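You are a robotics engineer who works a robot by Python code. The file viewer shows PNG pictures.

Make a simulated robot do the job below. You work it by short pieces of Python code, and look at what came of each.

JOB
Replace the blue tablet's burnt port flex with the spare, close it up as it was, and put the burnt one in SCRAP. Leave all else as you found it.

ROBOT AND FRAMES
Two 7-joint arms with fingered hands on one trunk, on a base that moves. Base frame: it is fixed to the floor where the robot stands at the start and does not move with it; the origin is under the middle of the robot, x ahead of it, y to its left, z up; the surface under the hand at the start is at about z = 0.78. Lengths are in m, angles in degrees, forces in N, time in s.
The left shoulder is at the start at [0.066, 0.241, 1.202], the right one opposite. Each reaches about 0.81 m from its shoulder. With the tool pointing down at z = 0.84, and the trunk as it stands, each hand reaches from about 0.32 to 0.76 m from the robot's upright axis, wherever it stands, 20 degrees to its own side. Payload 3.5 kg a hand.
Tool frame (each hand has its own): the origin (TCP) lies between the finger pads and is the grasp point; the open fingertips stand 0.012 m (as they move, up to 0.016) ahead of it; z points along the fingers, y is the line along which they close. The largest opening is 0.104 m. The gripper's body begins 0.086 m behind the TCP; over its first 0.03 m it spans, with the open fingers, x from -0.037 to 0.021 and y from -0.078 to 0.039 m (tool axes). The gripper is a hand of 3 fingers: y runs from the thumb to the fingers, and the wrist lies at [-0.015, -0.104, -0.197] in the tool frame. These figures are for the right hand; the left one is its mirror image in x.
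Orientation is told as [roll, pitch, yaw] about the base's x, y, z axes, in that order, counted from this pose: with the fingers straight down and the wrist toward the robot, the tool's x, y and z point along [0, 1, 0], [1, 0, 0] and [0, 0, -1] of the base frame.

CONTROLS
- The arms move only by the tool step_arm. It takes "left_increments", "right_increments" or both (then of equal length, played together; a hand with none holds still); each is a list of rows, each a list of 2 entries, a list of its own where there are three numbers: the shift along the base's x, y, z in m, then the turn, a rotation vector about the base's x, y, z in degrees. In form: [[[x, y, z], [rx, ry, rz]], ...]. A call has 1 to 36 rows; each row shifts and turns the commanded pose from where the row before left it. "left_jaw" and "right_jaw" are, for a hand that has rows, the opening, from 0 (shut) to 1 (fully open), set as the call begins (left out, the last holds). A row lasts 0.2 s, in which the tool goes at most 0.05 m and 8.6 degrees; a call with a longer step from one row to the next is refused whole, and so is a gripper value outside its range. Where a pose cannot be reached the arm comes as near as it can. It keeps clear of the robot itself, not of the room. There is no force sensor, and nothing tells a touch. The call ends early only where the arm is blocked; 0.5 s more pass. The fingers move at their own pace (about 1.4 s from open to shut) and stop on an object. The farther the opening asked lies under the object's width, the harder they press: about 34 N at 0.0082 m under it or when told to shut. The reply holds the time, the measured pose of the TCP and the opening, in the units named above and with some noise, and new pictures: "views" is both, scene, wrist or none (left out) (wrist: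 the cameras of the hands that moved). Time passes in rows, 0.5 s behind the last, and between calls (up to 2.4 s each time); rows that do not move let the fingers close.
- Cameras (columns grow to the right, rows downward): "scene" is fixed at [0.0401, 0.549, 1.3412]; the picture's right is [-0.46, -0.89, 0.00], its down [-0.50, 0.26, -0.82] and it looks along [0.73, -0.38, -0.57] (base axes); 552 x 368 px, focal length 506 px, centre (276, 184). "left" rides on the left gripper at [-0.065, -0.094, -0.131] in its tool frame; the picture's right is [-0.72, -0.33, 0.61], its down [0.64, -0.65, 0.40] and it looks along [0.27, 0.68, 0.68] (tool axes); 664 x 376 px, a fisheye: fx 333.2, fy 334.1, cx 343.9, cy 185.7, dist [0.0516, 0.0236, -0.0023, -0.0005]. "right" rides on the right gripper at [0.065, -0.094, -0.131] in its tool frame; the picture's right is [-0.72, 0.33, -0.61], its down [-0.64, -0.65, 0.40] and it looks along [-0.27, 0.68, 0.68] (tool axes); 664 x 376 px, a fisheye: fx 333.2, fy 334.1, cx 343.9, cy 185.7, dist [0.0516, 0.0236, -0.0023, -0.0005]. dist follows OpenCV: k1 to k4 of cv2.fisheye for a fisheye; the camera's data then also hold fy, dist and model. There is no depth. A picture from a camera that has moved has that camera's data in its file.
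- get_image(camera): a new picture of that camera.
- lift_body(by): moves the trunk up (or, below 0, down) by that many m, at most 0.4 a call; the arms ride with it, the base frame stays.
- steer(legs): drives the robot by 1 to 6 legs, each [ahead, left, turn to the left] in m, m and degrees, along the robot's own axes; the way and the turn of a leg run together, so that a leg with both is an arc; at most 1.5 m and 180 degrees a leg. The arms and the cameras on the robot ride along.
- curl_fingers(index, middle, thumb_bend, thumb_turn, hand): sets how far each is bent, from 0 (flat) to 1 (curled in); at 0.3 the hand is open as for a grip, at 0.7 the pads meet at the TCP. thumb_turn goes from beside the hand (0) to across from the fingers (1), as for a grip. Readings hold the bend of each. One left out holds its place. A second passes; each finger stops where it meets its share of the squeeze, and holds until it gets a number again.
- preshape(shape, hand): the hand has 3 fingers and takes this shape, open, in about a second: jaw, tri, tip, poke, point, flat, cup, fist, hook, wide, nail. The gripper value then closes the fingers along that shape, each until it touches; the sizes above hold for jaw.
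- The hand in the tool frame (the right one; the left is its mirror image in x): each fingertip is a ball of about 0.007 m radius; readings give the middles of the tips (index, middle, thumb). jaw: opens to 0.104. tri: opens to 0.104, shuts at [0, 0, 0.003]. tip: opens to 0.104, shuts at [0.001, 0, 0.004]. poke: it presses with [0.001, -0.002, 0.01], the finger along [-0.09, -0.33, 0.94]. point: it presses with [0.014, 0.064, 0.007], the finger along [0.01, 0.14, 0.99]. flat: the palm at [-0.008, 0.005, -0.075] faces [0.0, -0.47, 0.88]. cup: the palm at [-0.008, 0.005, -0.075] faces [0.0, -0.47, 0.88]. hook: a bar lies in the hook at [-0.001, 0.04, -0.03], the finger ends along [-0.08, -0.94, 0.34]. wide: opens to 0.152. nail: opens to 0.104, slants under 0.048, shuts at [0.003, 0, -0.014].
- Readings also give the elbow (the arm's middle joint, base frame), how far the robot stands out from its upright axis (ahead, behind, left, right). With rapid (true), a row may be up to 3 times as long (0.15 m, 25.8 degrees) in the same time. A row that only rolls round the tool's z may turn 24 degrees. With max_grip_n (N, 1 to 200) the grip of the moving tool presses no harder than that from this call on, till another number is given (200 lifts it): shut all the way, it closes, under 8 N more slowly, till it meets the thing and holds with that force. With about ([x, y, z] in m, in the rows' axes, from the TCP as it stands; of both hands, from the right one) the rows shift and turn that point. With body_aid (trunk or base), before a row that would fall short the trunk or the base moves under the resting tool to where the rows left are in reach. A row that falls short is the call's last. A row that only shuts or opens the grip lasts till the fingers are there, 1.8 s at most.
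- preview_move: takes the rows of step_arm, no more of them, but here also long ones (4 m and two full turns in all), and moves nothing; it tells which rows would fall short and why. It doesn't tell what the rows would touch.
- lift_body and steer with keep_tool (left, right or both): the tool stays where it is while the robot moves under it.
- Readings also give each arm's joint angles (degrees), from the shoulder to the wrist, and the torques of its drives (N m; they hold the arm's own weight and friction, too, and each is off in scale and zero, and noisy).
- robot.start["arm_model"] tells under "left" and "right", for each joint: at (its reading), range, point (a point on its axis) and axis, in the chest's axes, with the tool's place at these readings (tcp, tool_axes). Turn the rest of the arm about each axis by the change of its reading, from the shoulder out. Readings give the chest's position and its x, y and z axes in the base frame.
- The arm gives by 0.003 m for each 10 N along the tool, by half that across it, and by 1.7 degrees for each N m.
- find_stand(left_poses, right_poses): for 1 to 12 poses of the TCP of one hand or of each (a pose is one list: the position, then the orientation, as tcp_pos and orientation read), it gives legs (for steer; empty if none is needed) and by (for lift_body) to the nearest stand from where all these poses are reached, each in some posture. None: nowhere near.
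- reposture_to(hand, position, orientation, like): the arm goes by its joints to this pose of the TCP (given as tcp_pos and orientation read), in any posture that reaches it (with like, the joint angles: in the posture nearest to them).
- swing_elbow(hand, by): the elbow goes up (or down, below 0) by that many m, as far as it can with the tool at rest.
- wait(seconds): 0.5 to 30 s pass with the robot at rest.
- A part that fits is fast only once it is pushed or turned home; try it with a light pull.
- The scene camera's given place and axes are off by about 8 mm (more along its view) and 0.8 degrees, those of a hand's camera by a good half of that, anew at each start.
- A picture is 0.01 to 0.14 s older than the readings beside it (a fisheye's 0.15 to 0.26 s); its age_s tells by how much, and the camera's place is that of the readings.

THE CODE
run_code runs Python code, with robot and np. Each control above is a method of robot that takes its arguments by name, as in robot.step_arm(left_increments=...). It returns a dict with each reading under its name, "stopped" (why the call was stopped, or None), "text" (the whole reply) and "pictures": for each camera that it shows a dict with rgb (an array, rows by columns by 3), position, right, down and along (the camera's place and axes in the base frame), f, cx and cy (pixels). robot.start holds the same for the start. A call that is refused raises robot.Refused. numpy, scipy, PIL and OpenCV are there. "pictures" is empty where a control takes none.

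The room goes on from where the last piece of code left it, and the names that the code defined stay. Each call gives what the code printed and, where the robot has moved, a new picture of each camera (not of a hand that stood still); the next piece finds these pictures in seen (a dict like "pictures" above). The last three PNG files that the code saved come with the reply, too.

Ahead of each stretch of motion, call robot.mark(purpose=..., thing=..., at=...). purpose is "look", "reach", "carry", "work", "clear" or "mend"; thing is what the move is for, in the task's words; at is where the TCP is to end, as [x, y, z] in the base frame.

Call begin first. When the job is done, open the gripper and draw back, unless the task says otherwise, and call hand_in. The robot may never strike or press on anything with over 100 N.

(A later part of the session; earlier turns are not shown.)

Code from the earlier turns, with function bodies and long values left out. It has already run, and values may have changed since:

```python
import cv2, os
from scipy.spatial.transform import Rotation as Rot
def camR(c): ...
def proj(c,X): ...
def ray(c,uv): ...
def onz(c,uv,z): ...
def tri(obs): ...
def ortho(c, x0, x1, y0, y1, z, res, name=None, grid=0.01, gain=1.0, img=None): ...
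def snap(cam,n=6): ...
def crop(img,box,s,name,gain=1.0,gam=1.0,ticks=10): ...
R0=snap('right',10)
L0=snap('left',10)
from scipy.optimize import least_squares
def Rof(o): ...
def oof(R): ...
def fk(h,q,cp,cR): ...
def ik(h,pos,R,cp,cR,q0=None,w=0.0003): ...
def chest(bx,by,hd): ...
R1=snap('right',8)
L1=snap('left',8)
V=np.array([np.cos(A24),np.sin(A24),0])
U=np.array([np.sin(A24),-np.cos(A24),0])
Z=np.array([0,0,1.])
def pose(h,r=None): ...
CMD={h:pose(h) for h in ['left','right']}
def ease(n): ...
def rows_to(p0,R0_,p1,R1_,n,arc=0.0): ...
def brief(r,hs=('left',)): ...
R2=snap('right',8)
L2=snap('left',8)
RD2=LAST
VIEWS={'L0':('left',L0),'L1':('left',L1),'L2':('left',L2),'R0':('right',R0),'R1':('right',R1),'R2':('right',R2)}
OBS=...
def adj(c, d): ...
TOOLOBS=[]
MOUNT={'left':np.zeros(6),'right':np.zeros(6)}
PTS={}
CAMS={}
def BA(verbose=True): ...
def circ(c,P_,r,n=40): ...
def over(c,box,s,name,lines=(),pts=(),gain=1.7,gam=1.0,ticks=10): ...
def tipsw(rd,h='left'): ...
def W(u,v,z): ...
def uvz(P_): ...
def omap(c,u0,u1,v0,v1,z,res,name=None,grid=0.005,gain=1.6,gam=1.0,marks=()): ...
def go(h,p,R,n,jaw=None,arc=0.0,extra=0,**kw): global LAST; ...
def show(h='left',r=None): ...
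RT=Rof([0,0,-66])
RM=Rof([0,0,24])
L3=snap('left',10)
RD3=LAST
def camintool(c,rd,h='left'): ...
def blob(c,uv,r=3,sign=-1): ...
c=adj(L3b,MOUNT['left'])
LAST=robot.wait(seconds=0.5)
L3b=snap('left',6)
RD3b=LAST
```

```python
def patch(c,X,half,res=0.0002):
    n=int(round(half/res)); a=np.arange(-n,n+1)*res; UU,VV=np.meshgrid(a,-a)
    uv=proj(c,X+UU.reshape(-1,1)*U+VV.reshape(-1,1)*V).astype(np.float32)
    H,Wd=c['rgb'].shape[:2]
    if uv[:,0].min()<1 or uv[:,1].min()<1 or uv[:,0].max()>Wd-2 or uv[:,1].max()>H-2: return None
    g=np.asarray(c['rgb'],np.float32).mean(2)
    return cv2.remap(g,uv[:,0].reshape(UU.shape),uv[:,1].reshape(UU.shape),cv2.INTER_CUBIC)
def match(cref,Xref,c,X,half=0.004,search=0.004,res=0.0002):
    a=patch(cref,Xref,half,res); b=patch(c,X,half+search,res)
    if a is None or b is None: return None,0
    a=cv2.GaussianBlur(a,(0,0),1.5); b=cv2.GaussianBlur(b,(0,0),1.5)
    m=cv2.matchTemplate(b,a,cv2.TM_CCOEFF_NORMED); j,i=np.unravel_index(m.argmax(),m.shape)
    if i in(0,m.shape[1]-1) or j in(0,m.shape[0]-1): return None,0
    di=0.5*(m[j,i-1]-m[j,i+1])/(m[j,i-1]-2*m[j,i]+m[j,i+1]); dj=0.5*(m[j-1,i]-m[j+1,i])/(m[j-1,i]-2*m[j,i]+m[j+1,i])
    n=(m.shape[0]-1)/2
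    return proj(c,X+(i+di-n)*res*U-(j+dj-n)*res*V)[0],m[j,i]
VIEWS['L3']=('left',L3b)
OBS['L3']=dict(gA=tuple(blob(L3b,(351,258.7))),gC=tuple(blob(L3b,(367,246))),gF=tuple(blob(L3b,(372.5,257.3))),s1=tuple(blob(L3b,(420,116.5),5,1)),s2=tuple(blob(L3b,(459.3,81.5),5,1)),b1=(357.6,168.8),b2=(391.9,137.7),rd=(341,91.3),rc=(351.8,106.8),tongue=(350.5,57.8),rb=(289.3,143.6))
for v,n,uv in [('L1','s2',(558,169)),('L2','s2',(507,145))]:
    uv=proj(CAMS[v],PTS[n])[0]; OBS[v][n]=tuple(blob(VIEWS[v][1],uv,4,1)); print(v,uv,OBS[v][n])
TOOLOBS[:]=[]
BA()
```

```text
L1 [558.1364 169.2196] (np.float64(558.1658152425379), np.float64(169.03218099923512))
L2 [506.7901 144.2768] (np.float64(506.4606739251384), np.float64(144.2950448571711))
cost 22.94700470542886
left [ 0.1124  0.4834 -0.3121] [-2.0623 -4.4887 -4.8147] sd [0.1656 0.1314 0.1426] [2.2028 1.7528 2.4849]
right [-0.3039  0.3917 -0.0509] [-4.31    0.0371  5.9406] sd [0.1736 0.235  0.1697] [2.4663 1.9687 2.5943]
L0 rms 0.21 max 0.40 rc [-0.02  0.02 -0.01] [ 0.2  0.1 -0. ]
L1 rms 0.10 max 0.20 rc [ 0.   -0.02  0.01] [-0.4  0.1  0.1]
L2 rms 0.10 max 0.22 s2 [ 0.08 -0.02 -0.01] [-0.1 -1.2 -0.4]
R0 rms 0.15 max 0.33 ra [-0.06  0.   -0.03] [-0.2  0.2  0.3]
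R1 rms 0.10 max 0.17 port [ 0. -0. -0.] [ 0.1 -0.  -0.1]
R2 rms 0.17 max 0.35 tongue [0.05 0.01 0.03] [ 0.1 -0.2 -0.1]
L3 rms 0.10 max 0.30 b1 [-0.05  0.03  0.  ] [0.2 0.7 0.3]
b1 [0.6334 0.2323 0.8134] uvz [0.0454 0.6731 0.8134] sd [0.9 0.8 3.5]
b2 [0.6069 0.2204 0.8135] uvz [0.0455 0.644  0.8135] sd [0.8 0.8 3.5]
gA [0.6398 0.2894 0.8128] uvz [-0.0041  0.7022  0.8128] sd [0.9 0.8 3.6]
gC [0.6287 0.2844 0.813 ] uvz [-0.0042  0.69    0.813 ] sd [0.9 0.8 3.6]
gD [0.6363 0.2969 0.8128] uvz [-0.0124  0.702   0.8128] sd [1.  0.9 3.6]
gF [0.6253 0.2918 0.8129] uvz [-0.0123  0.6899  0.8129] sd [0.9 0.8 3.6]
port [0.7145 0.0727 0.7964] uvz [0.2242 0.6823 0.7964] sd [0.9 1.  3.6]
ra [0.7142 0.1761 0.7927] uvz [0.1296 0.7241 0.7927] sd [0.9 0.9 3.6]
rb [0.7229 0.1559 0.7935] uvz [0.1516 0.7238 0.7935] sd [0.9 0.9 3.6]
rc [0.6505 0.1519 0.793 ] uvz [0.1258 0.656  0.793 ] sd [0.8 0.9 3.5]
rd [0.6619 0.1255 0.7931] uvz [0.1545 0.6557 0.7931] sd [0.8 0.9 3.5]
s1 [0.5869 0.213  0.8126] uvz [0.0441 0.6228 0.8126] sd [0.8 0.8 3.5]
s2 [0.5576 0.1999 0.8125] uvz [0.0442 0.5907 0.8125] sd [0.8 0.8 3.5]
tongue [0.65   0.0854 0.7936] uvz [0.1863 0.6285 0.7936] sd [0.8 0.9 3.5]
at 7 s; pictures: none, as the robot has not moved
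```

```python
def orth(M):
    u,_,vt=np.linalg.svd(M); return u@vt
NOM={'left':(np.array([-0.0646,-0.0938,-0.1333]),orth(np.mean([pose('left',rd)[1].T@camR(c).T for c,rd in[(L0,robot.start),(L2,RD2),(L3,RD3),(L3b,RD3b)]],0)))}
Mx=np.diag([-1,1,1.]); NOM['right']=(Mx@NOM['left'][0],Mx@NOM['left'][1]@np.diag([-1,1,1.]))
print(NOM)
def mkview(h,c,rd=None):
    t,Rm=NOM[h]; R=orth(camR(c).T@Rm.T); p=np.array(c['position'])-R@t
    if rd is not None:
        p2,R2_=pose(h,rd); p=(p+p2)/2; R=orth(R+R2_)
    return dict(h=h,p=p,R=R,rgb=np.asarray(c['rgb'],np.float32),rd=rd,intr={k:c[k] for k in['f','fy','cx','cy','dist','model']})
def cam(vw,d=None,m=None,p=None,R=None):
    h=vw['h']; t,Rm=NOM[h]; m=MOUNT[h] if m is None else m
    if d is None: d=vw.get('d',np.zeros(6))
    if p is None: p=vw['p']+d[3:]; R=Rot.from_rotvec(d[:3]).as_matrix()@vw['R']
    Rc=R@Rm@Rot.from_rotvec(m[:3]).as_matrix()
    return dict(vw['intr'],rgb=vw['rgb'],position=p+R@(t+Rm@m[3:]),right=Rc[:,0],down=Rc[:,1],along=Rc[:,2],p=p,R=R)
def toolcam(vw,m=None): return cam(vw,m=m,p=np.zeros(3),R=np.eye(3))
VW={'L0':mkview('left',L0,robot.start),'L1':mkview('left',L1),'L2':mkview('left',L2,RD2),'L3':mkview('left',L3b,RD3b),
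    'R0':mkview('right',R0,robot.start),'R1':mkview('right',R1),'R2':mkview('right',R2,RD2)}
TOOLOBS=[('L0',[-0.006,0.0585,0.0028],(328,181.5),1.3),('L0',[0.011,0.059,0.004],(310.5,198.3),1.3),
 ('L2',RD2['left_fingertips'][0],(323.5,217.5),1.5),('L2',RD2['left_fingertips'][2],(349.8,287.5),1.8),
 ('L3',RD3['left_fingertips'][0],(325,219.5),1.5),('L3',RD3['left_fingertips'][2],(349,283),1.8),
 ('R2',[0.0055,0.0585,0.003],(364.8,175),1.3),('R2',[-0.011,0.059,0.0044],(383.6,192),1.3)]
ZOBS=[]
def BA(verbose=True,showpts=None):
    names=sorted({n for o in OBS.values() for n in o if sum(n in oo for oo in OBS.values())>1}); vs=list(OBS)
    X0=[PTS[n] if n in PTS else tri([(cam(VW[v]),OBS[v][n]) for v in vs if n in OBS[v]])[0] for n in names]
    x0=np.r_[MOUNT['left'],MOUNT['right'],np.concatenate([VW[v].get('d',np.zeros(6)) for v in vs]),np.ravel(X0)]
    idx={v:[i for i,n in enumerate(names) if n in OBS[v]] for v in vs}; uvs={v:np.array([OBS[v][names[i]] for i in idx[v]]) for v in vs}
    k0=12+6*len(vs)
    def f(x,det=False):
        m={'left':x[:6],'right':x[6:12]}; X=x[k0:].reshape(-1,3); res=[]
        for i,v in enumerate(vs):
            res.append(((proj(cam(VW[v],x[12+6*i:18+6*i],m[VW[v]['h']]),X[idx[v]])-uvs[v])/0.25).ravel())
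        if det: return res
        for v,P_,uv,s in TOOLOBS: res.append((proj(toolcam(VW[v],m[VW[v]['h']]),P_)[0]-uv)/s)
        for n,z,s in ZOBS: res.append([(X[names.index(n),2]-z)/s])
        for h in m: res.append(m[h]/np.r_[[np.radians(0.45)]*3,[0.004]*3])
        res.append((x[12:k0].reshape(-1,6)/np.r_[[np.radians(0.1)]*3,[0.0007]*3]).ravel())
        return np.concatenate(res)
    s=least_squares(f,x0,x_scale=0.001,loss='soft_l1',f_scale=2.0,max_nfev=40)
    x=s.x; MOUNT['left']=x[:6].copy(); MOUNT['right']=x[6:12].copy()
    for i,v in enumerate(vs): VW[v]['d']=x[12+6*i:18+6*i].copy()
    PTS.update(zip(names,x[k0:].reshape(-1,3).copy()))
    if verbose:
        sd=np.sqrt(np.diag(np.linalg.inv(s.jac.T@s.jac))); print('cost',s.cost)
        for i,h in enumerate(MOUNT): print(h,np.degrees(MOUNT[h][:3]).round(2),(MOUNT[h][3:]*1000).round(1),'sd',(sd[6*i+3:6*i+6]*1000).round(1))
        for v,e in zip(vs,f(x,True)):
            e=e.reshape(-1,2)*0.25; print(v,len(e),'rms %.2f max %.2f %s'%(np.sqrt((e**2).mean()),np.abs(e).max(),names[idx[v][np.abs(e).max(1).argmax()]]),np.degrees(VW[v]['d'][:3]).round(2),(uvz(VW[v]['d'][3:])*1000).round(1))
        for i,n in enumerate(names):
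            if showpts is None or n in showpts: print(n,(uvz(PTS[n])*1000).round(1),'sd',(sd[k0+3*i:k0+3*i+3]*1000).round(1))
        print([(proj(toolcam(VW[v]),P_)[0]-uv).round(1).tolist() for v,P_,uv,s_ in TOOLOBS])
BA()
omap(cam(VW['L3']),-0.10,0.07,0.57,0.73,0.808,0.00015,'a.png',grid=0.01,gain=2)
```

```text
{'left': (array([-0.0646, -0.0938, -0.1333]), array([[-0.719 ,  0.6406,  0.2696],
       [-0.3259, -0.6533,  0.6833],
       [ 0.6139,  0.4034,  0.6785]])), 'right': (array([ 0.0646, -0.0938, -0.1333]), array([[-0.719 , -0.6406, -0.2696],
       [ 0.3259, -0.6533,  0.6833],
       [-0.6139,  0.4034,  0.6785]]))}
cost 28.179006753371866
left [ 0.06  0.5  -0.39] [ 0.  -4.2 -3.1] sd [0.6 0.8 1.2]
right [-0.42  0.47 -0.24] [-6.6 -1.   7.2] sd [1.1 0.9 1.5]
L0 4 rms 0.19 max 0.36 rc [-0.    0.04  0.01] [ 0.2 -0.6 -0.4]
L1 14 rms 0.10 max 0.22 rc [ 0.01  0.01 -0.02] [-0.8  0.5  0.1]
L2 14 rms 0.09 max 0.21 b1 [-0.04 -0.06 -0.01] [ 0.4 -0.   0.8]
R0 14 rms 0.12 max 0.26 rc [-0.1   0.05 -0.02] [ 0.2 -0.1 -0.7]
R1 6 rms 0.09 max 0.19 tongue [-0.01  0.04  0.04] [-0.1 -0.5  0.1]
R2 6 rms 0.16 max 0.37 tongue [ 0.1  -0.05 -0.04] [-0.   0.2  0.3]
L3 11 rms 0.10 max 0.31 b1 [0.02 0.05 0.04] [-0.1  0.5 -0.2]
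b1 [ 45.3 672.6 811.5] sd [0.9 0.6 1.1]
b2 [ 45.4 643.6 811.7] sd [0.9 0.6 1.1]
gA [ -4.  701.7 810.6] sd [1.  0.6 1.2]
gC [ -4.1 689.5 810.8] sd [1.  0.6 1.2]
gD [-12.3 701.6 810.5] sd [1.1 0.6 1.3]
gF [-12.1 689.5 810.8] sd [1.  0.6 1.2]
port [223.6 682.  794.6] sd [0.9 0.8 1.1]
ra [129.2 723.5 790.8] sd [1.  0.7 1.2]
rb [151.1 723.3 791.6] sd [1.  0.7 1.2]
rc [125.4 655.7 791.3] sd [0.9 0.7 1.1]
rd [154.1 655.4 791.4] sd [0.9 0.7 1.1]
s1 [ 44.1 622.4 810.8] sd [0.9 0.6 1.1]
s2 [ 44.1 590.4 810.8] sd [0.9 0.6 1.1]
tongue [185.8 628.3 791.9] sd [0.9 0.7 1.1]
[[0.3, -0.1], [0.5, -0.2], [-0.7, -2.6], [-0.1, 1.0], [0.3, -0.0], [1.7, 0.5], [0.7, -0.8], [-1.3, -0.4]]
at 7 s; pictures: a.png
```

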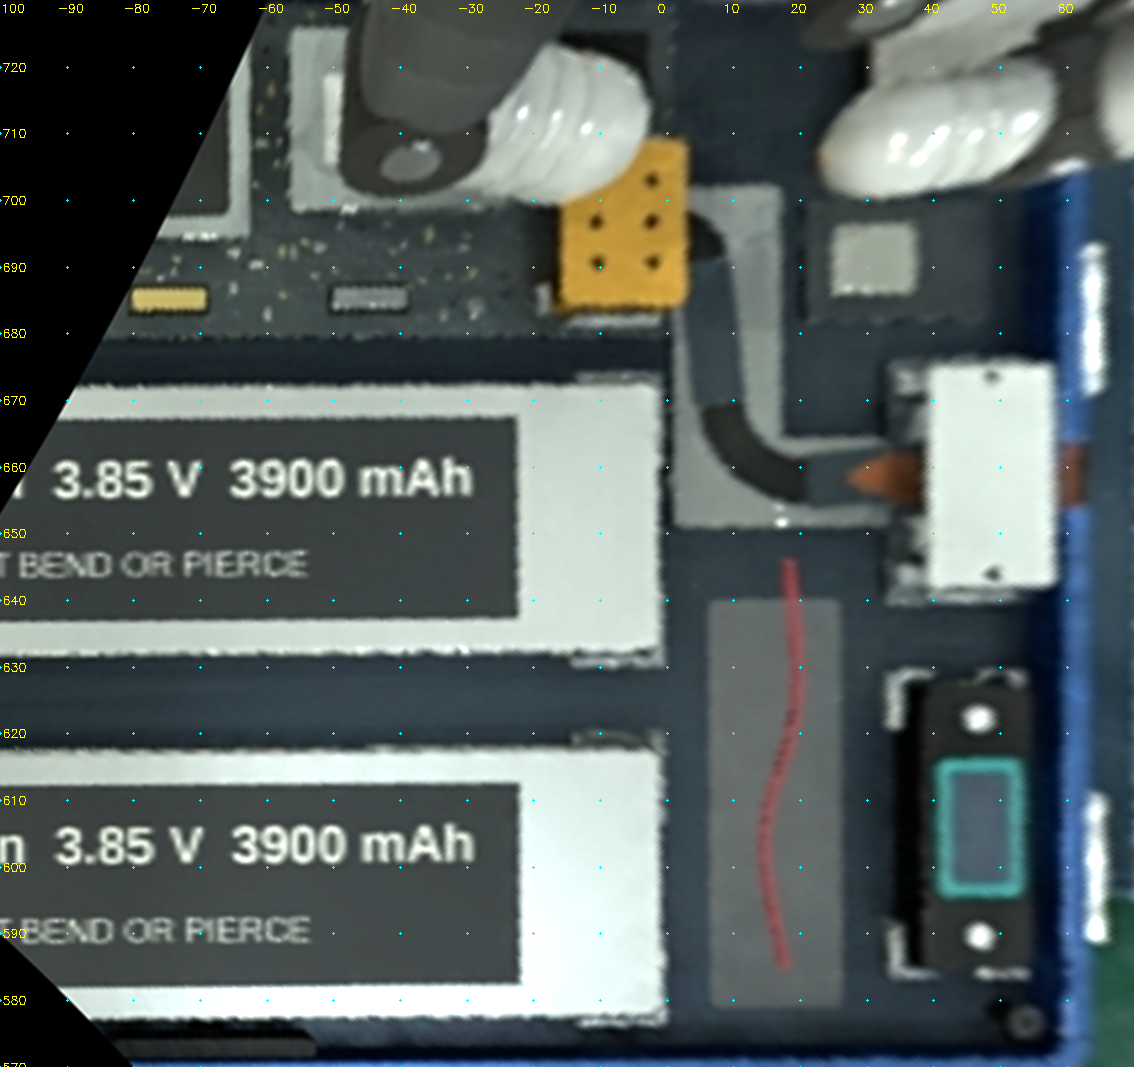

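```python
FEAT={}
def addfeat(n,ref,u,v,z0,zguess,half=0.004):
    c=cam(VW[ref]); uv=proj(c,W(u/1000,v/1000,z0))[0]; PTS[n]=onz(c,uv,zguess); OBS[ref][n]=tuple(uv); FEAT[n]=(ref,half)
for n,u,v,z in [('l1',-22.5,667.5,.809),('l2',-22.5,637.5,.809),('l3',-22.5,612.5,.809),('l4',-22.5,582.5,.809),('t1',-33,658,.809),('t2',-33,603,.809),('t3',-53,658,.809),('t4',-53,603,.809),('t5',-82,658,.809),('t6',-82,603,.809),
  ('ye',-75,685,.808),('gy',-45,685,.808),('chip',31.5,691,.807),('w1',18.5,643,.805),('w2',17.5,585,.805),('pad1',17.5,702,.8065),('pad2',1.5,651,.8065),('spk',47,606,.8107),('s1b',47,622,.8107),('s2b',47,590,.8107)]:
    addfeat(n,'L3',u,v,0.808,z,half={'ye':0.007,'gy':0.007,'chip':0.008,'spk':0.011,'w1':0.005,'pad1':0.003,'pad2':0.003}.get(n,0.004))
def refpt(n):
    ref,half=FEAT[n]; c=cam(VW[ref]); return c,onz(c,OBS[ref][n],PTS[n][2]),half
def autoobs(vw,names=None,search=0.003,thr=0.85):
    o={}; c=cam(vw)
    for n in (names or FEAT):
        cr,Xr,half=refpt(n); uv,s=match(cr,Xr,c,PTS[n],half,search)
        if uv is not None and s>thr: o[n]=tuple(uv)
    return o
for it in range(2):
    for v in ['L0','L1','L2','R0']:
        o=autoobs(VW[v]); OBS[v].update(o); print(v,list(o))
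    BA(verbose=it==1)
```

```text
L0 ['l1', 'l2', 'l3', 'l4', 'chip', 'w1', 'pad1', 'pad2', 'spk', 's1b', 's2b']
L1 ['l1', 'l2', 'l3', 'l4', 't6', 'gy', 'chip', 'w1', 'pad1', 'pad2', 'spk', 's1b', 's2b']
L2 ['l1', 'l2', 'l3', 'l4', 't1', 't2', 't3', 't4', 't5', 't6', 'gy', 'chip', 'w1', 'pad1', 'pad2', 'spk', 's1b', 's2b']
R0 ['l1', 'l2', 'l3', 'l4', 'gy', 'chip', 'w1', 'pad1', 'pad2', 'spk', 's1b', 's2b']
L0 ['l1', 'l2', 'l3', 'l4', 'chip', 'w1', 'pad1', 'pad2', 'spk', 's1b', 's2b']
L1 ['l1', 'l2', 'l3', 'l4', 't6', 'gy', 'chip', 'w1', 'pad1', 'pad2', 'spk', 's1b', 's2b']
L2 ['l1', 'l2', 'l3', 'l4', 't1', 't2', 't3', 't4', 't5', 't6', 'gy', 'chip', 'w1', 'pad1', 'pad2', 'spk', 's1b', 's2b']
R0 ['l1', 'l2', 'l3', 'l4', 'gy', 'chip', 'w1', 'pad1', 'pad2', 'spk', 's1b', 's2b']
cost 48.20271004317635
left [ 0.1   0.47 -0.33] [ 0.1 -4.  -2.9] sd [0.5 0.7 1.2]
right [-0.42  0.31 -0.2 ] [-5.8 -1.   7.8] sd [1.  0.8 1.4]
L0 15 rms 0.19 max 0.46 rc [-0.01  0.04  0.03] [ 0.3 -0.5 -0.6]
L1 27 rms 0.13 max 0.50 pad2 [ 0.    0.01 -0.02] [-0.9  0.6  0.3]
L2 32 rms 0.09 max 0.23 pad1 [-0.03 -0.06 -0.01] [ 0.2 -0.1  1. ]
R0 26 rms 0.13 max 0.45 pad2 [-0.08  0.06 -0.02] [ 0.4 -0.1 -0.6]
R1 6 rms 0.09 max 0.21 tongue [-0.01  0.05  0.03] [-0.1 -0.6 -0.1]
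R2 6 rms 0.18 max 0.42 tongue [ 0.11 -0.06 -0.04] [-0.   0.2  0.3]
L3 29 rms 0.11 max 0.52 pad2 [0.02 0.04 0.02] [ 0.   0.6 -0.4]
b1 [ 45.1 672.7 811.6] sd [0.9 0.5 1.1]
b2 [ 45.2 643.7 811.6] sd [0.9 0.5 1.1]
chip [ 31.9 691.3 807.4] sd [0.9 0.5 1.1]
gA [ -4.3 701.6 810.9] sd [1.  0.5 1.1]
gC [ -4.3 689.5 811.2] sd [1.  0.5 1.1]
gD [-12.5 701.6 810.8] sd [1.  0.5 1.2]
gF [-12.4 689.4 811.1] sd [1.  0.5 1.1]
gy [-44.7 685.3 807.6] sd [1.  0.5 1.2]
l1 [-23.5 667.2 809.7] sd [0.9 0.5 1.1]
l2 [-23.5 637.7 809.9] sd [0.9 0.5 1.1]
l3 [-23.5 613.  809.6] sd [0.9 0.5 1.1]
l4 [-23.7 583.5 809.8] sd [0.9 0.5 1.1]
pad1 [ 18.  702.4 807.2] sd [1.  0.5 1.1]
pad2 [  1.5 650.9 807.6] sd [0.9 0.5 1.1]
port [223.3 682.  794.6] sd [0.9 0.7 1.1]
ra [129.  723.5 790.9] sd [1.  0.7 1.2]
rb [150.9 723.2 791.7] sd [1.  0.7 1.2]
rc [125.1 655.7 791.3] sd [0.9 0.6 1.1]
rd [153.8 655.4 791.4] sd [0.9 0.6 1.1]
s1 [ 43.9 622.6 810.7] sd [0.9 0.5 1.1]
s1b [ 44.1 622.3 810.7] sd [0.9 0.5 1.1]
s2 [ 44.  590.6 810.6] sd [0.8 0.5 1.1]
s2b [ 44.  591.  810.6] sd [0.8 0.5 1.1]
spk [ 44.  606.7 810.7] sd [0.8 0.5 1.1]
t1 [-33.8 657.9 809.8] sd [1.  0.5 1.3]
t2 [-33.9 603.7 809.8] sd [0.9 0.5 1.2]
t3 [-53.4 657.9 809.5] sd [1.  0.5 1.4]
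t4 [-53.6 603.7 809.7] sd [0.9 0.5 1.2]
t5 [-82.1 657.9 809.7] sd [1.  0.5 1.5]
t6 [-82.1 603.8 809.7] sd [0.9 0.5 1.2]
tongue [185.6 628.3 791.8] sd [0.9 0.7 1.1]
w1 [ 20.  643.3 806. ] sd [0.9 0.5 1.1]
[[0.3, -0.1], [0.5, -0.2], [-0.7, -2.7], [-0.0, 1.0], [0.3, -0.1], [1.7, 0.5], [0.6, -0.9], [-1.3, -0.5]]
at 7 s; pictures: none, as the robot has not moved
```

```python
EST={}
def locate(h='left',n=4,names=None,verbose=True,search=0.004,thr=0.85):
    c=snap(h,n); vw=mkview(h,c,LAST)
    for it in range(2):
        o=autoobs(vw,names,search=search if it==0 else 0.0015,thr=thr); ns=list(o)
        if len(ns)<3: print('few marks',ns); break
        X=np.array([PTS[k] for k in ns]); uv=np.array([o[k] for k in ns])
        f=lambda d: np.r_[((proj(cam(vw,d),X)-uv)/0.2).ravel(),d/np.r_[[np.radians(0.12)]*3,[0.001]*3]]
        s=least_squares(f,vw.get('d',np.zeros(6)),x_scale=0.001,loss='soft_l1',f_scale=1.5); vw['d']=s.x
    vw['obs']=o; cc=cam(vw); EST[h]=(cc['p'],cc['R'],CMD[h][0].copy(),CMD[h][1].copy())
    if verbose:
        e=(s.fun[:-6]*0.2) if len(ns)>=3 else np.zeros(1)
        print(h,'vis uvz',(uvz(cc['p'])*1000).round(2),oof(cc['R']).round(2),'vis-cmd',(uvz(cc['p']-CMD[h][0])*1000).round(2),'n',len(ns),'rms %.2f'%np.sqrt((e**2).mean()))
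    return vw
def tgt(h,p,R):
    pv,Rv,pc,Rc=EST[h]; return np.array(p)+(pc-pv), R@Rv.T@Rc
def vgo(h,p,R,n,**kw):
    p2,R2_=tgt(h,p,R); return go(h,p2,R2_,n,**kw)
v=locate()
robot.mark(purpose="reach",thing="gold connector cover of the blue tablet",at=W(-0.0085,0.6977,0.8018).tolist())
vgo('left',W(-0.0085,0.6977,0.8018),RT,4,extra=1)
v4=locate()
def tipcirc(vw):
    c=toolcam(vw); t=vw['rd'][vw['h']+'_fingertips']
    return [(circ(c,np.array(t[0]),0.007),(255,0,0)),(circ(c,np.array(t[2]),0.008),(255,0,0))]
over(v4,(290,180,410,310),8,'a.png',tipcirc(v4),gain=2)
```

```text
left vis uvz [ -7.41 699.02 817.22] [ -0.07  -0.14 -66.17] vis-cmd [ 0.59 -0.28 -0.78] n 19 rms 0.14
t 8.4 stop None left uvz [ -8.7 698.9 803.5] cmd [ -9.1 698.  802.6] [0.3, 0.1, -66.0] w 0.027
   tips [[-1.7, 19.8, -13.3], [-2.8, -22.0, -15.1]] bend [0.71, 0.93, 0.5, 1.0] tau [4.53, 8.82, 4.63, 2.4, 0.28, 0.16, -0.05]
left vis uvz [ -8.75 697.56 804.3 ] [  0.18   0.01 -66.1 ] vis-cmd [ 0.34 -0.41  1.72] n 17 rms 0.15
at 8 s; pictures: scene, left, a.png
```

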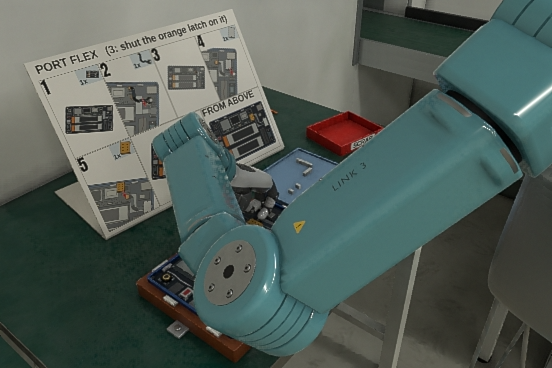

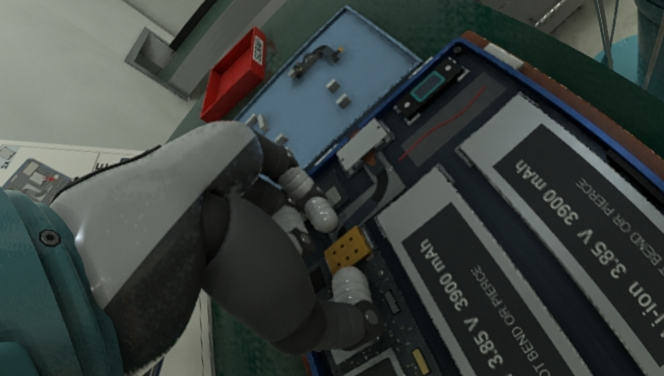

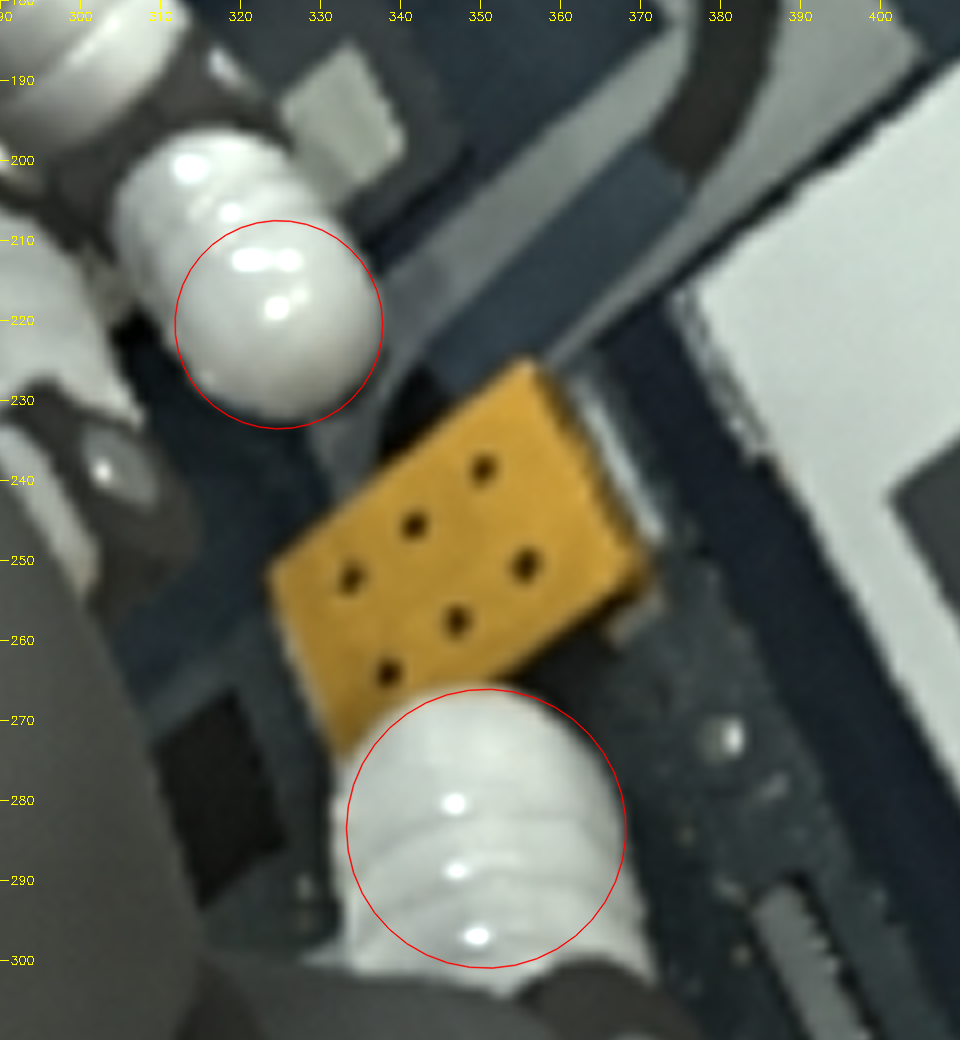

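```python
go('left',CMD['left'][0]-0.0015*Z,CMD['left'][1],1,extra=1)
v5=locate()
over(v5,(290,180,410,310),8,'a.png',tipcirc(v5),gain=2)
```

```text
t 9.0 stop None left uvz [ -9.1 698.7 803.1] cmd [ -9.1 698.  801.1] [0.4, 0.2, -65.9] w 0.0277
   tips [[-1.2, 20.7, -14.3], [-1.6, -21.5, -16.5]] bend [0.71, 0.93, 0.5, 1.0] tau [3.8, 7.65, 3.63, 1.99, 0.06, 0.16, 0.03]
left vis uvz [ -9.09 697.32 802.16] [  0.37   0.1  -66.09] vis-cmd [-0.01 -0.66  1.09] n 15 rms 0.10
at 9 s; pictures: scene, a.png
```

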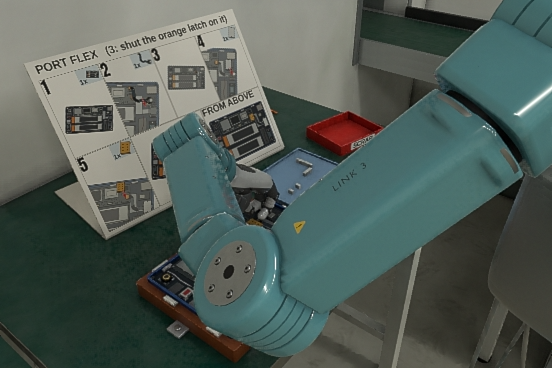

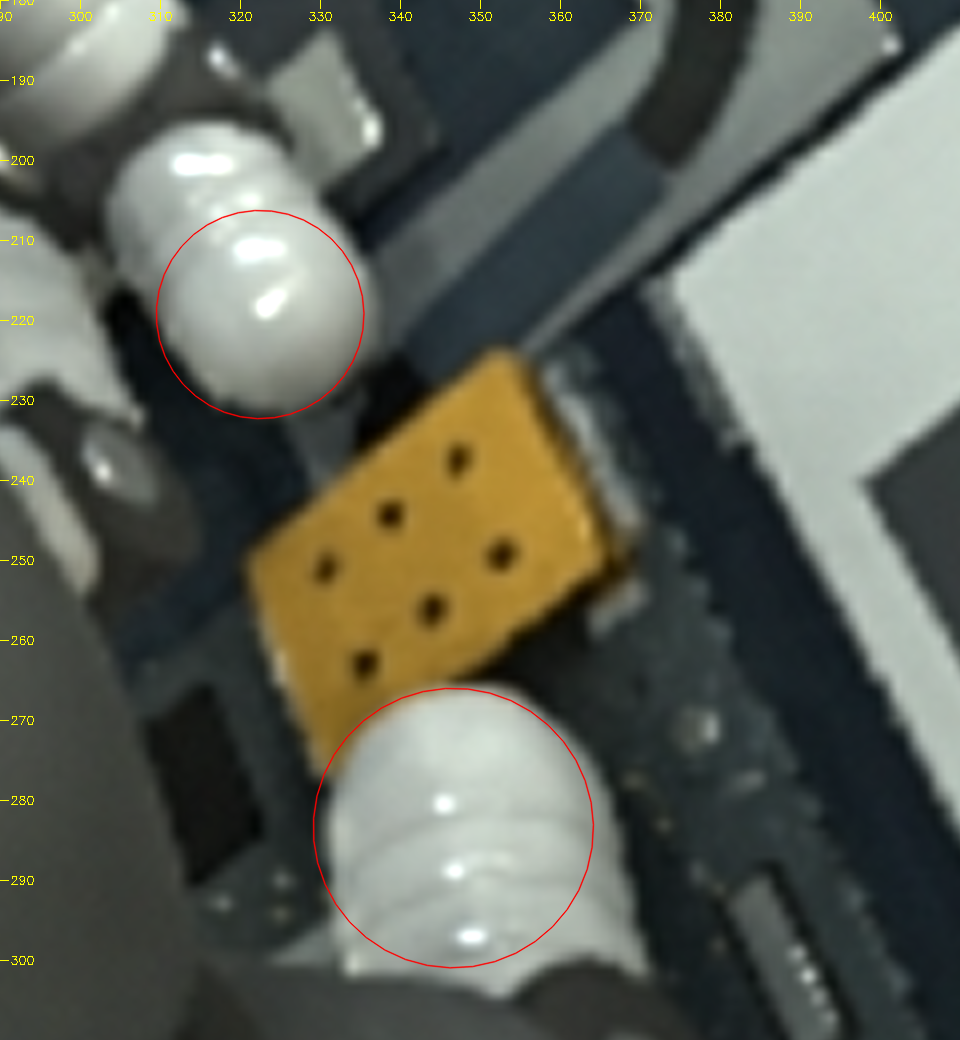

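```python
robot.mark(purpose="work",thing="gold connector cover of the blue tablet",at=W(-0.0085,0.6977,0.803).tolist())
go('left',CMD['left'][0]+0.0018*Z+0.0003*U,CMD['left'][1],1,jaw=0.0,extra=4,max_grip_n=8)
v6=locate()
over(v6,(290,180,410,310),8,'a.png',tipcirc(v6),gain=2)
```

```text
t 10.5 stop None left uvz [ -8.6 698.6 803.3] cmd [ -8.8 698.  802.9] [0.3, 0.2, -66.1] w 0.0131
   tips [[-3.1, 12.7, -13.9], [-2.6, -14.9, -15.5]] bend [0.73, 0.95, 0.5, 1.0] tau [4.2, 9.29, 4.2, 2.06, 0.15, -0.11, 0.02]
left vis uvz [ -8.59 697.29 802.19] [  0.31   0.2  -66.13] vis-cmd [ 0.2  -0.69 -0.69] n 16 rms 0.11
at 11 s; pictures: scene, left, a.png
```

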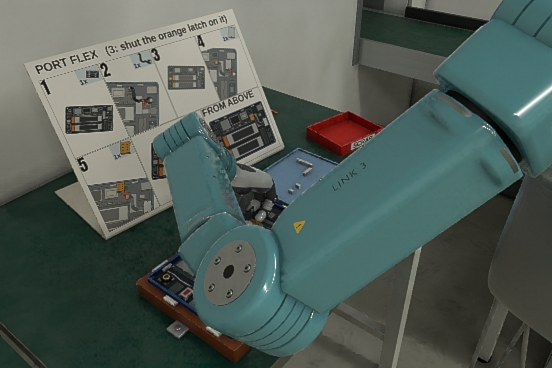

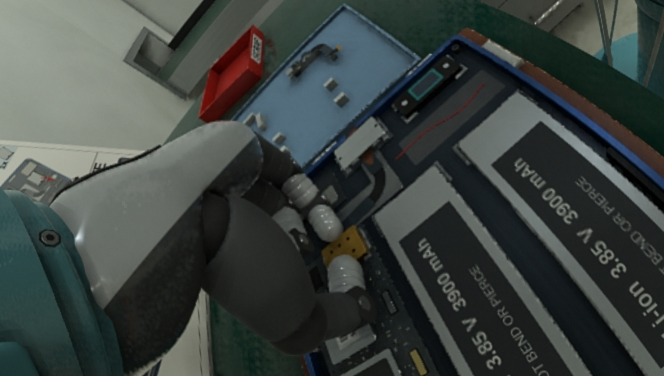

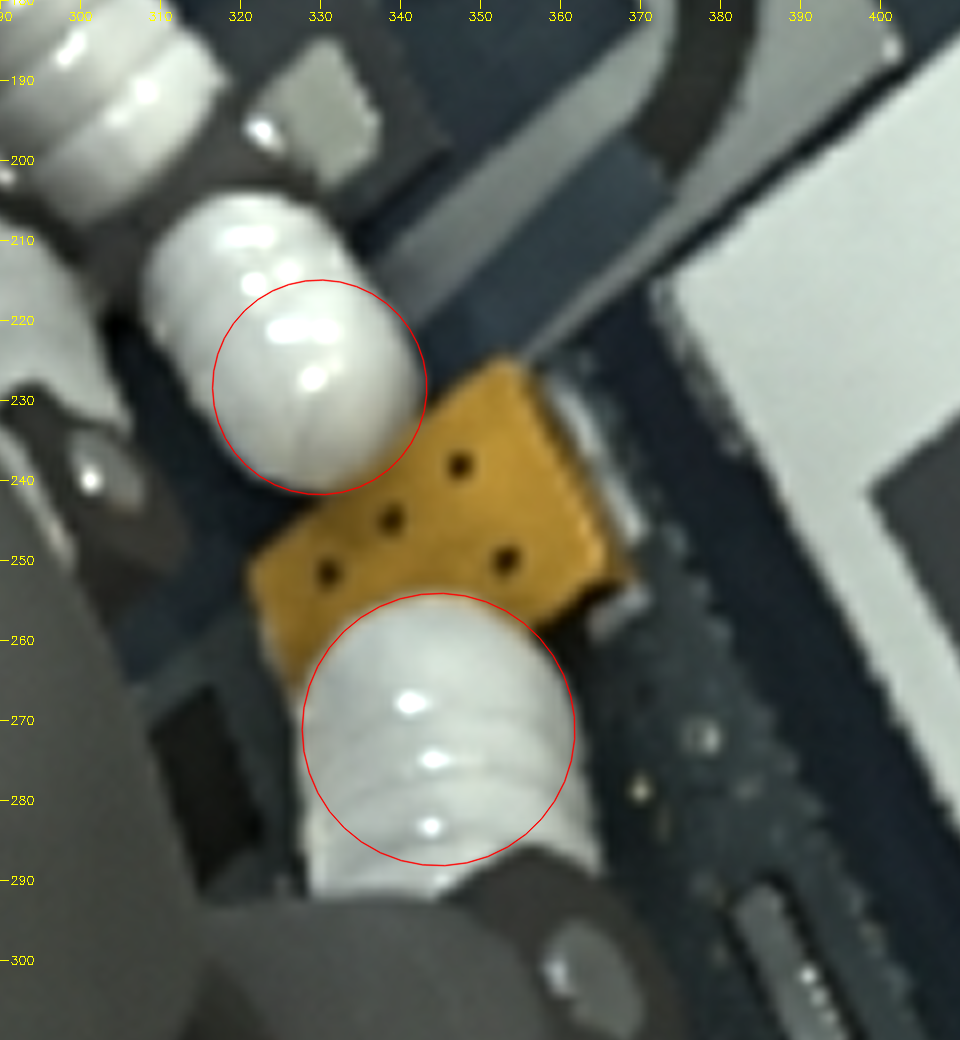

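```python
GOLD_GRIP=v6
robot.mark(purpose="work",thing="gold connector cover of the blue tablet",at=(CMD['left'][0]+0.018*Z).tolist())
go('left',CMD['left'][0]+0.018*Z,CMD['left'][1],4,extra=1)
v7=locate()
over(v7,(290,180,410,310),8,'a.png',tipcirc(v7),gain=2)
```

```text
t 12.0 stop None left uvz [ -8.3 697.3 820.1] cmd [ -8.8 698.  820.9] [0.4, 0.2, -66.0] w 0.0098
   tips [[-2.9, 10.3, -14.1], [-2.6, -12.7, -16.0]] bend [0.75, 0.97, 0.5, 1.0] tau [4.36, 9.65, 5.32, 3.21, 0.52, 0.32, 0.02]
left vis uvz [ -8.15 697.3  819.05] [  0.38   0.21 -66.15] vis-cmd [ 0.64 -0.68 -1.83] n 17 rms 0.11
at 12 s; pictures: scene, left, a.png
```

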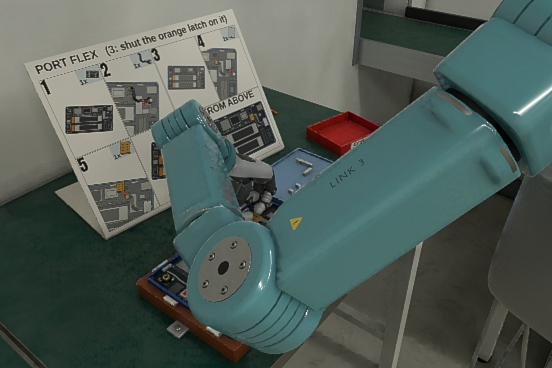

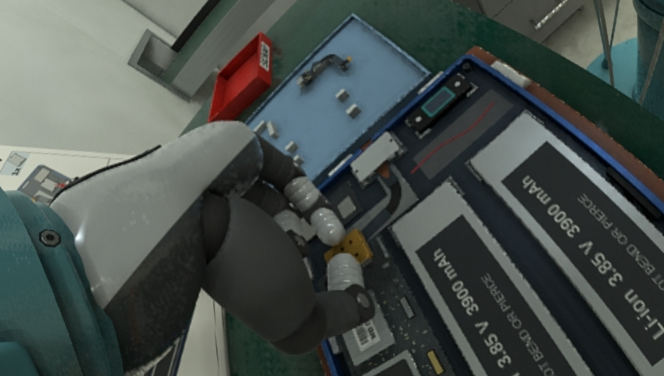

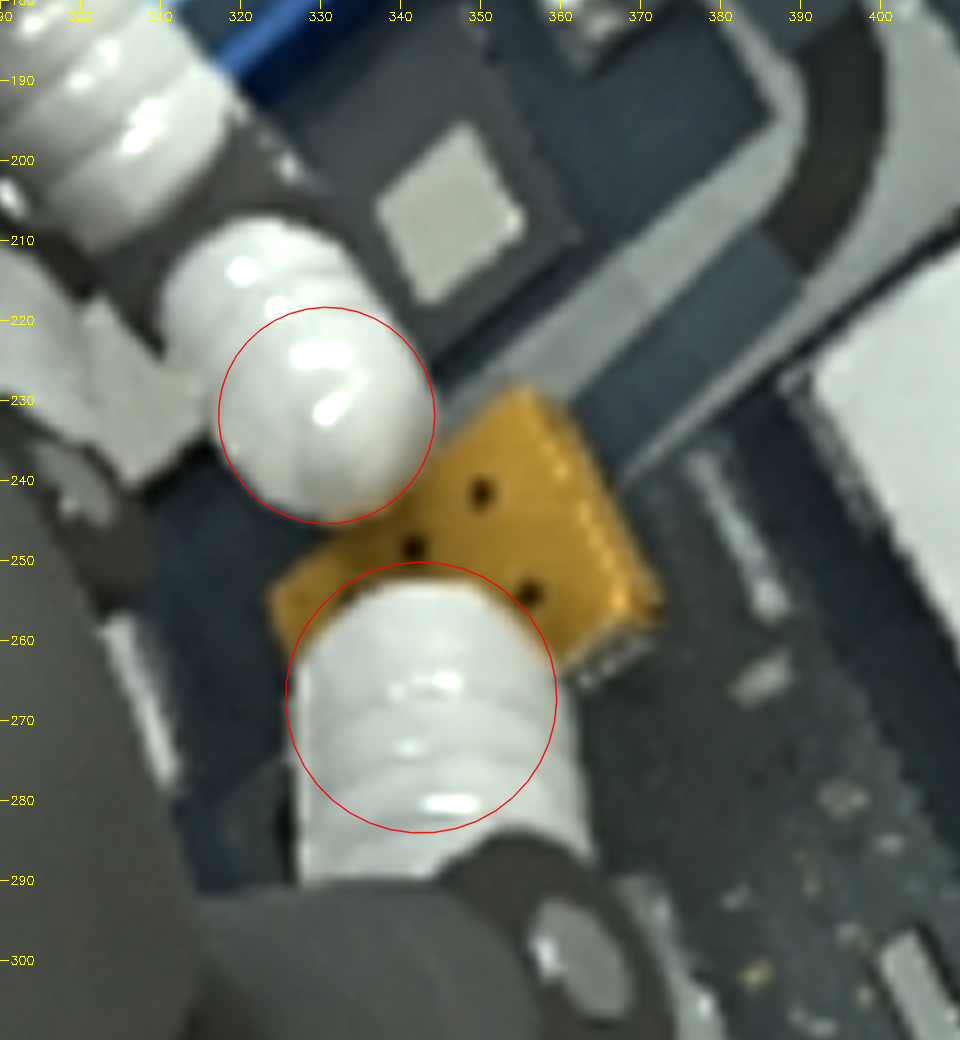

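```python
def locpart(vw,model,obs,p0,R0_,sp=(0.002,0.001,0.003),sr=(4,8,4),tool=True):
    # model: name->point in the part's axes; p0,R0_: prior pose (tool frame, or base frame if tool is False)
    c=toolcam(vw) if tool else cam(vw); ns=list(obs); M=np.array([model[n] for n in ns]); uv=np.array([obs[n] for n in ns])
    def f(d):
        R=Rot.from_rotvec(d[:3]).as_matrix()@R0_
        return np.r_[((proj(c,p0+d[3:]+M@R.T)-uv)/0.2).ravel(),d[:3]/np.radians(sr),d[3:]/np.array(sp)]
    s=least_squares(f,np.zeros(6),x_scale=0.001); d=s.x; sd=np.sqrt(np.diag(np.linalg.inv(s.jac.T@s.jac)))
    print('part p',((p0+d[3:])*1000).round(2),'rot',np.degrees(d[:3]).round(1),'rms %.2f'%np.sqrt(((s.fun[:-6]*0.2)**2).mean()),'sd',np.degrees(sd[:3]).round(1),(sd[3:]*1000).round(1))
    return p0+d[3:],Rot.from_rotvec(d[:3]).as_matrix()@R0_
RUV=np.array([U,V,Z]).T
gd={n:blob(v4,uv) for n,uv in dict(gA=(333.8,252.3),gB=(341.7,245.6),gC=(350.4,238.6),gD=(338.6,264.2),gE=(347,257.7),gF=(355.8,250.6)).items()}
G3={n:onz(cam(v4),uv,0.8110) for n,uv in gd.items()}
for n in G3: print(n,(uvz(G3[n])*1000).round(2))
GOLD_HOME=np.mean(list(G3.values()),0); GM={n:RUV.T@(G3[n]-GOLD_HOME) for n in G3}; print(uvz(GOLD_HOME))
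c6=cam(v6); p0=c6['R'].T@(GOLD_HOME-c6['p']); R0g=c6['R'].T@RUV; print(p0)
locpart(v6,GM,{n:blob(v6,uv) for n,uv in dict(gA=(331,251.7),gB=(339,245),gC=(347.5,238.2),gF=(353.3,250)).items()},p0,R0g)
pg,Rg=locpart(v7,GM,{'gB':blob(v7,(341.7,248.6),2),'gC':blob(v7,(350.2,241.7)),'gF':(356.2,254.3)},p0,R0g)
def rect(hu,hv,z=0): return np.array([[-hu,-hv,z],[hu,-hv,z],[hu,hv,z],[-hu,hv,z],[-hu,-hv,z]])
over(v7,(310,215,390,285),13,'a.png',[(proj(toolcam(v7),pg+rect(0.0093,0.0122)@Rg.T),(255,0,0)),(proj(toolcam(v7),pg+rect(0.0093,0.0122,-0.003)@Rg.T),(0,255,0))],gain=2)
over(v4,(310,215,390,285),13,'b.png',[(proj(cam(v4),GOLD_HOME+rect(0.0093,0.0122)@RUV.T),(255,0,0)),(proj(cam(v4),GOLD_HOME+rect(0.0093,0.0122,-0.003)@RUV.T),(0,255,0))],gain=2)
```

```text
gA [ -4.46 701.5  811.  ]
gB [ -4.3  695.61 811.  ]
gC [ -4.26 689.45 811.  ]
gD [-12.31 701.6  811.  ]
gE [-12.34 695.46 811.  ]
gF [-12.21 689.5  811.  ]
[-0.0083  0.6955  0.811 ]
[-0.0017  0.0003 -0.0088]
part p [-1.4   0.77 -8.1 ] rot [-2.6  0.3  0.3] rms 0.10 sd [1.5 1.2 0.6] [0.5 0.8 1. ]
part p [-1.01 -0.71 -5.98] rot [-5.  -0.3  0.7] rms 0.06 sd [1.7 2.2 0.8] [0.5 0.8 1.1]
at 12 s; pictures: a.png, b.png
```

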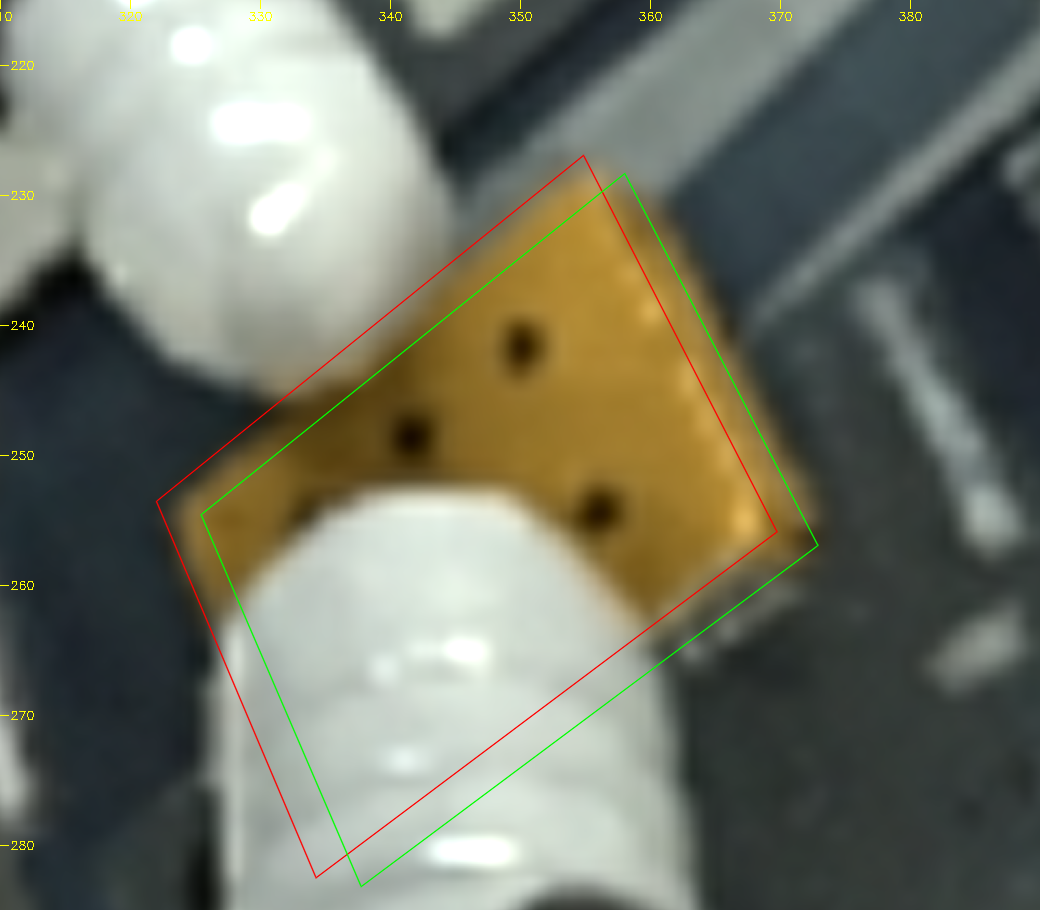

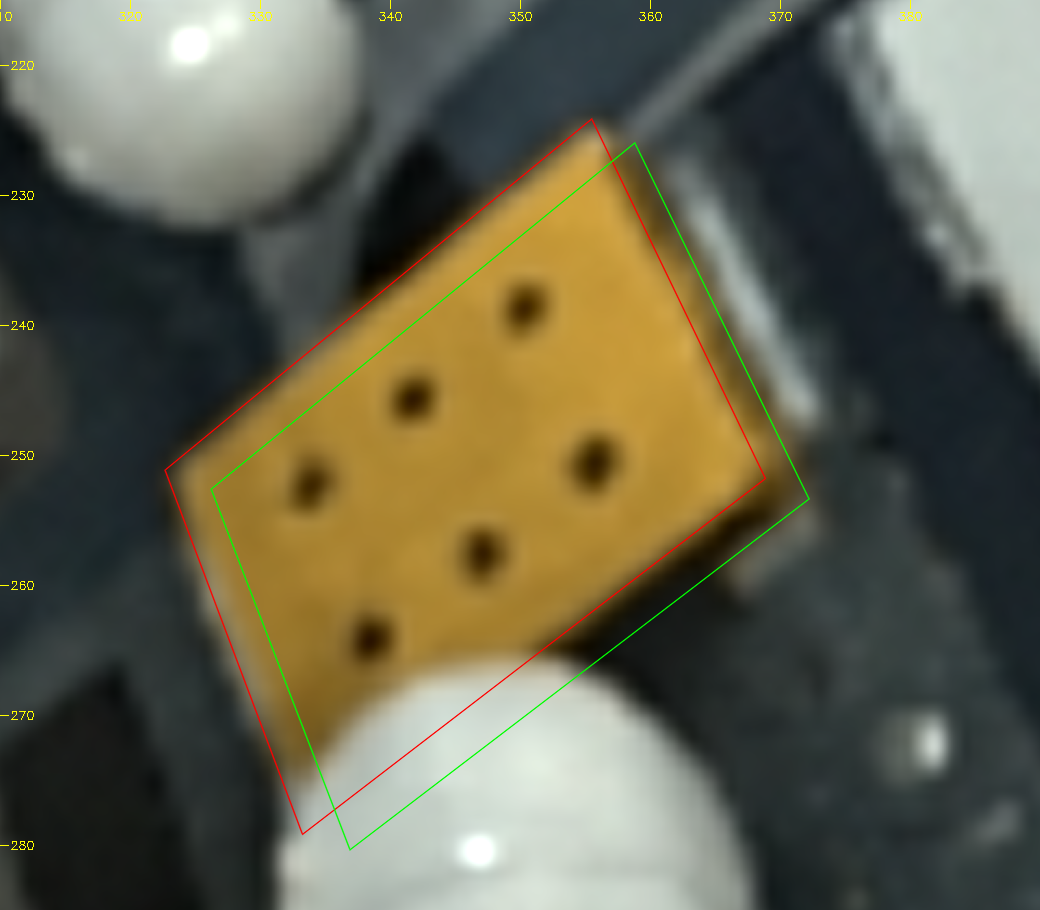

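```python
tp=W(0.1390,0.7240,0.801)
p2,R2_=tgt('left',tp,RM)
print(robot.preview_move(left_increments=rows_to(*CMD['left'],p2,R2_,14,0.03))['text'])
robot.mark(purpose="carry",thing="gold connector cover, to its rests on the mat",at=W(0.139,0.724,0.789).tolist())
go('left',p2,R2_,14,arc=0.03,extra=1)
print(LAST['left_joint angles'],LAST['left_elbow'])
v8=locate(n=8)
over(v8,(290,180,410,310),8,'a.png',tipcirc(v8),[(proj(cam(v8),PTS[n])[0],(0,255,0)) for n in ['ra','rb','rc','rd']],gain=1.6)
over(v8,(0,0,664,376),2,'b.png',[],[(proj(cam(v8),PTS[n])[0],(0,255,0)) for n in PTS],gain=1.6,ticks=50)
```

```text
every row is in reach
left fingertips at the last pose, as now bent (base frame): [[0.728, 0.169, 0.816], [0.71, 0.175, 0.856], [0.707, 0.161, 0.818]]
t 15.4 stop None left uvz [138.6 724.3 802.2] cmd [138.4 724.7 802.8] [-0.3, -0.1, 24.1] w 0.0097
   tips [[-2.9, 10.3, -14.1], [-2.6, -12.7, -16.0]] bend [0.75, 0.98, 0.5, 1.0] tau [6.22, 0.04, 2.17, 4.07, -0.35, 0.53, 0.08]
[22.7, 12.5, -22.8, 102.6, -9.2, -86.2, 46.3] [0.3707, 0.2525, 0.9222]
few marks []
left vis uvz [138.6  724.13 801.37] [-0.32 -0.12 24.11] vis-cmd [ 0.24 -0.55 -1.45] n 0 rms 0.00
at 15 s; pictures: scene, left, a.png, b.png
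```

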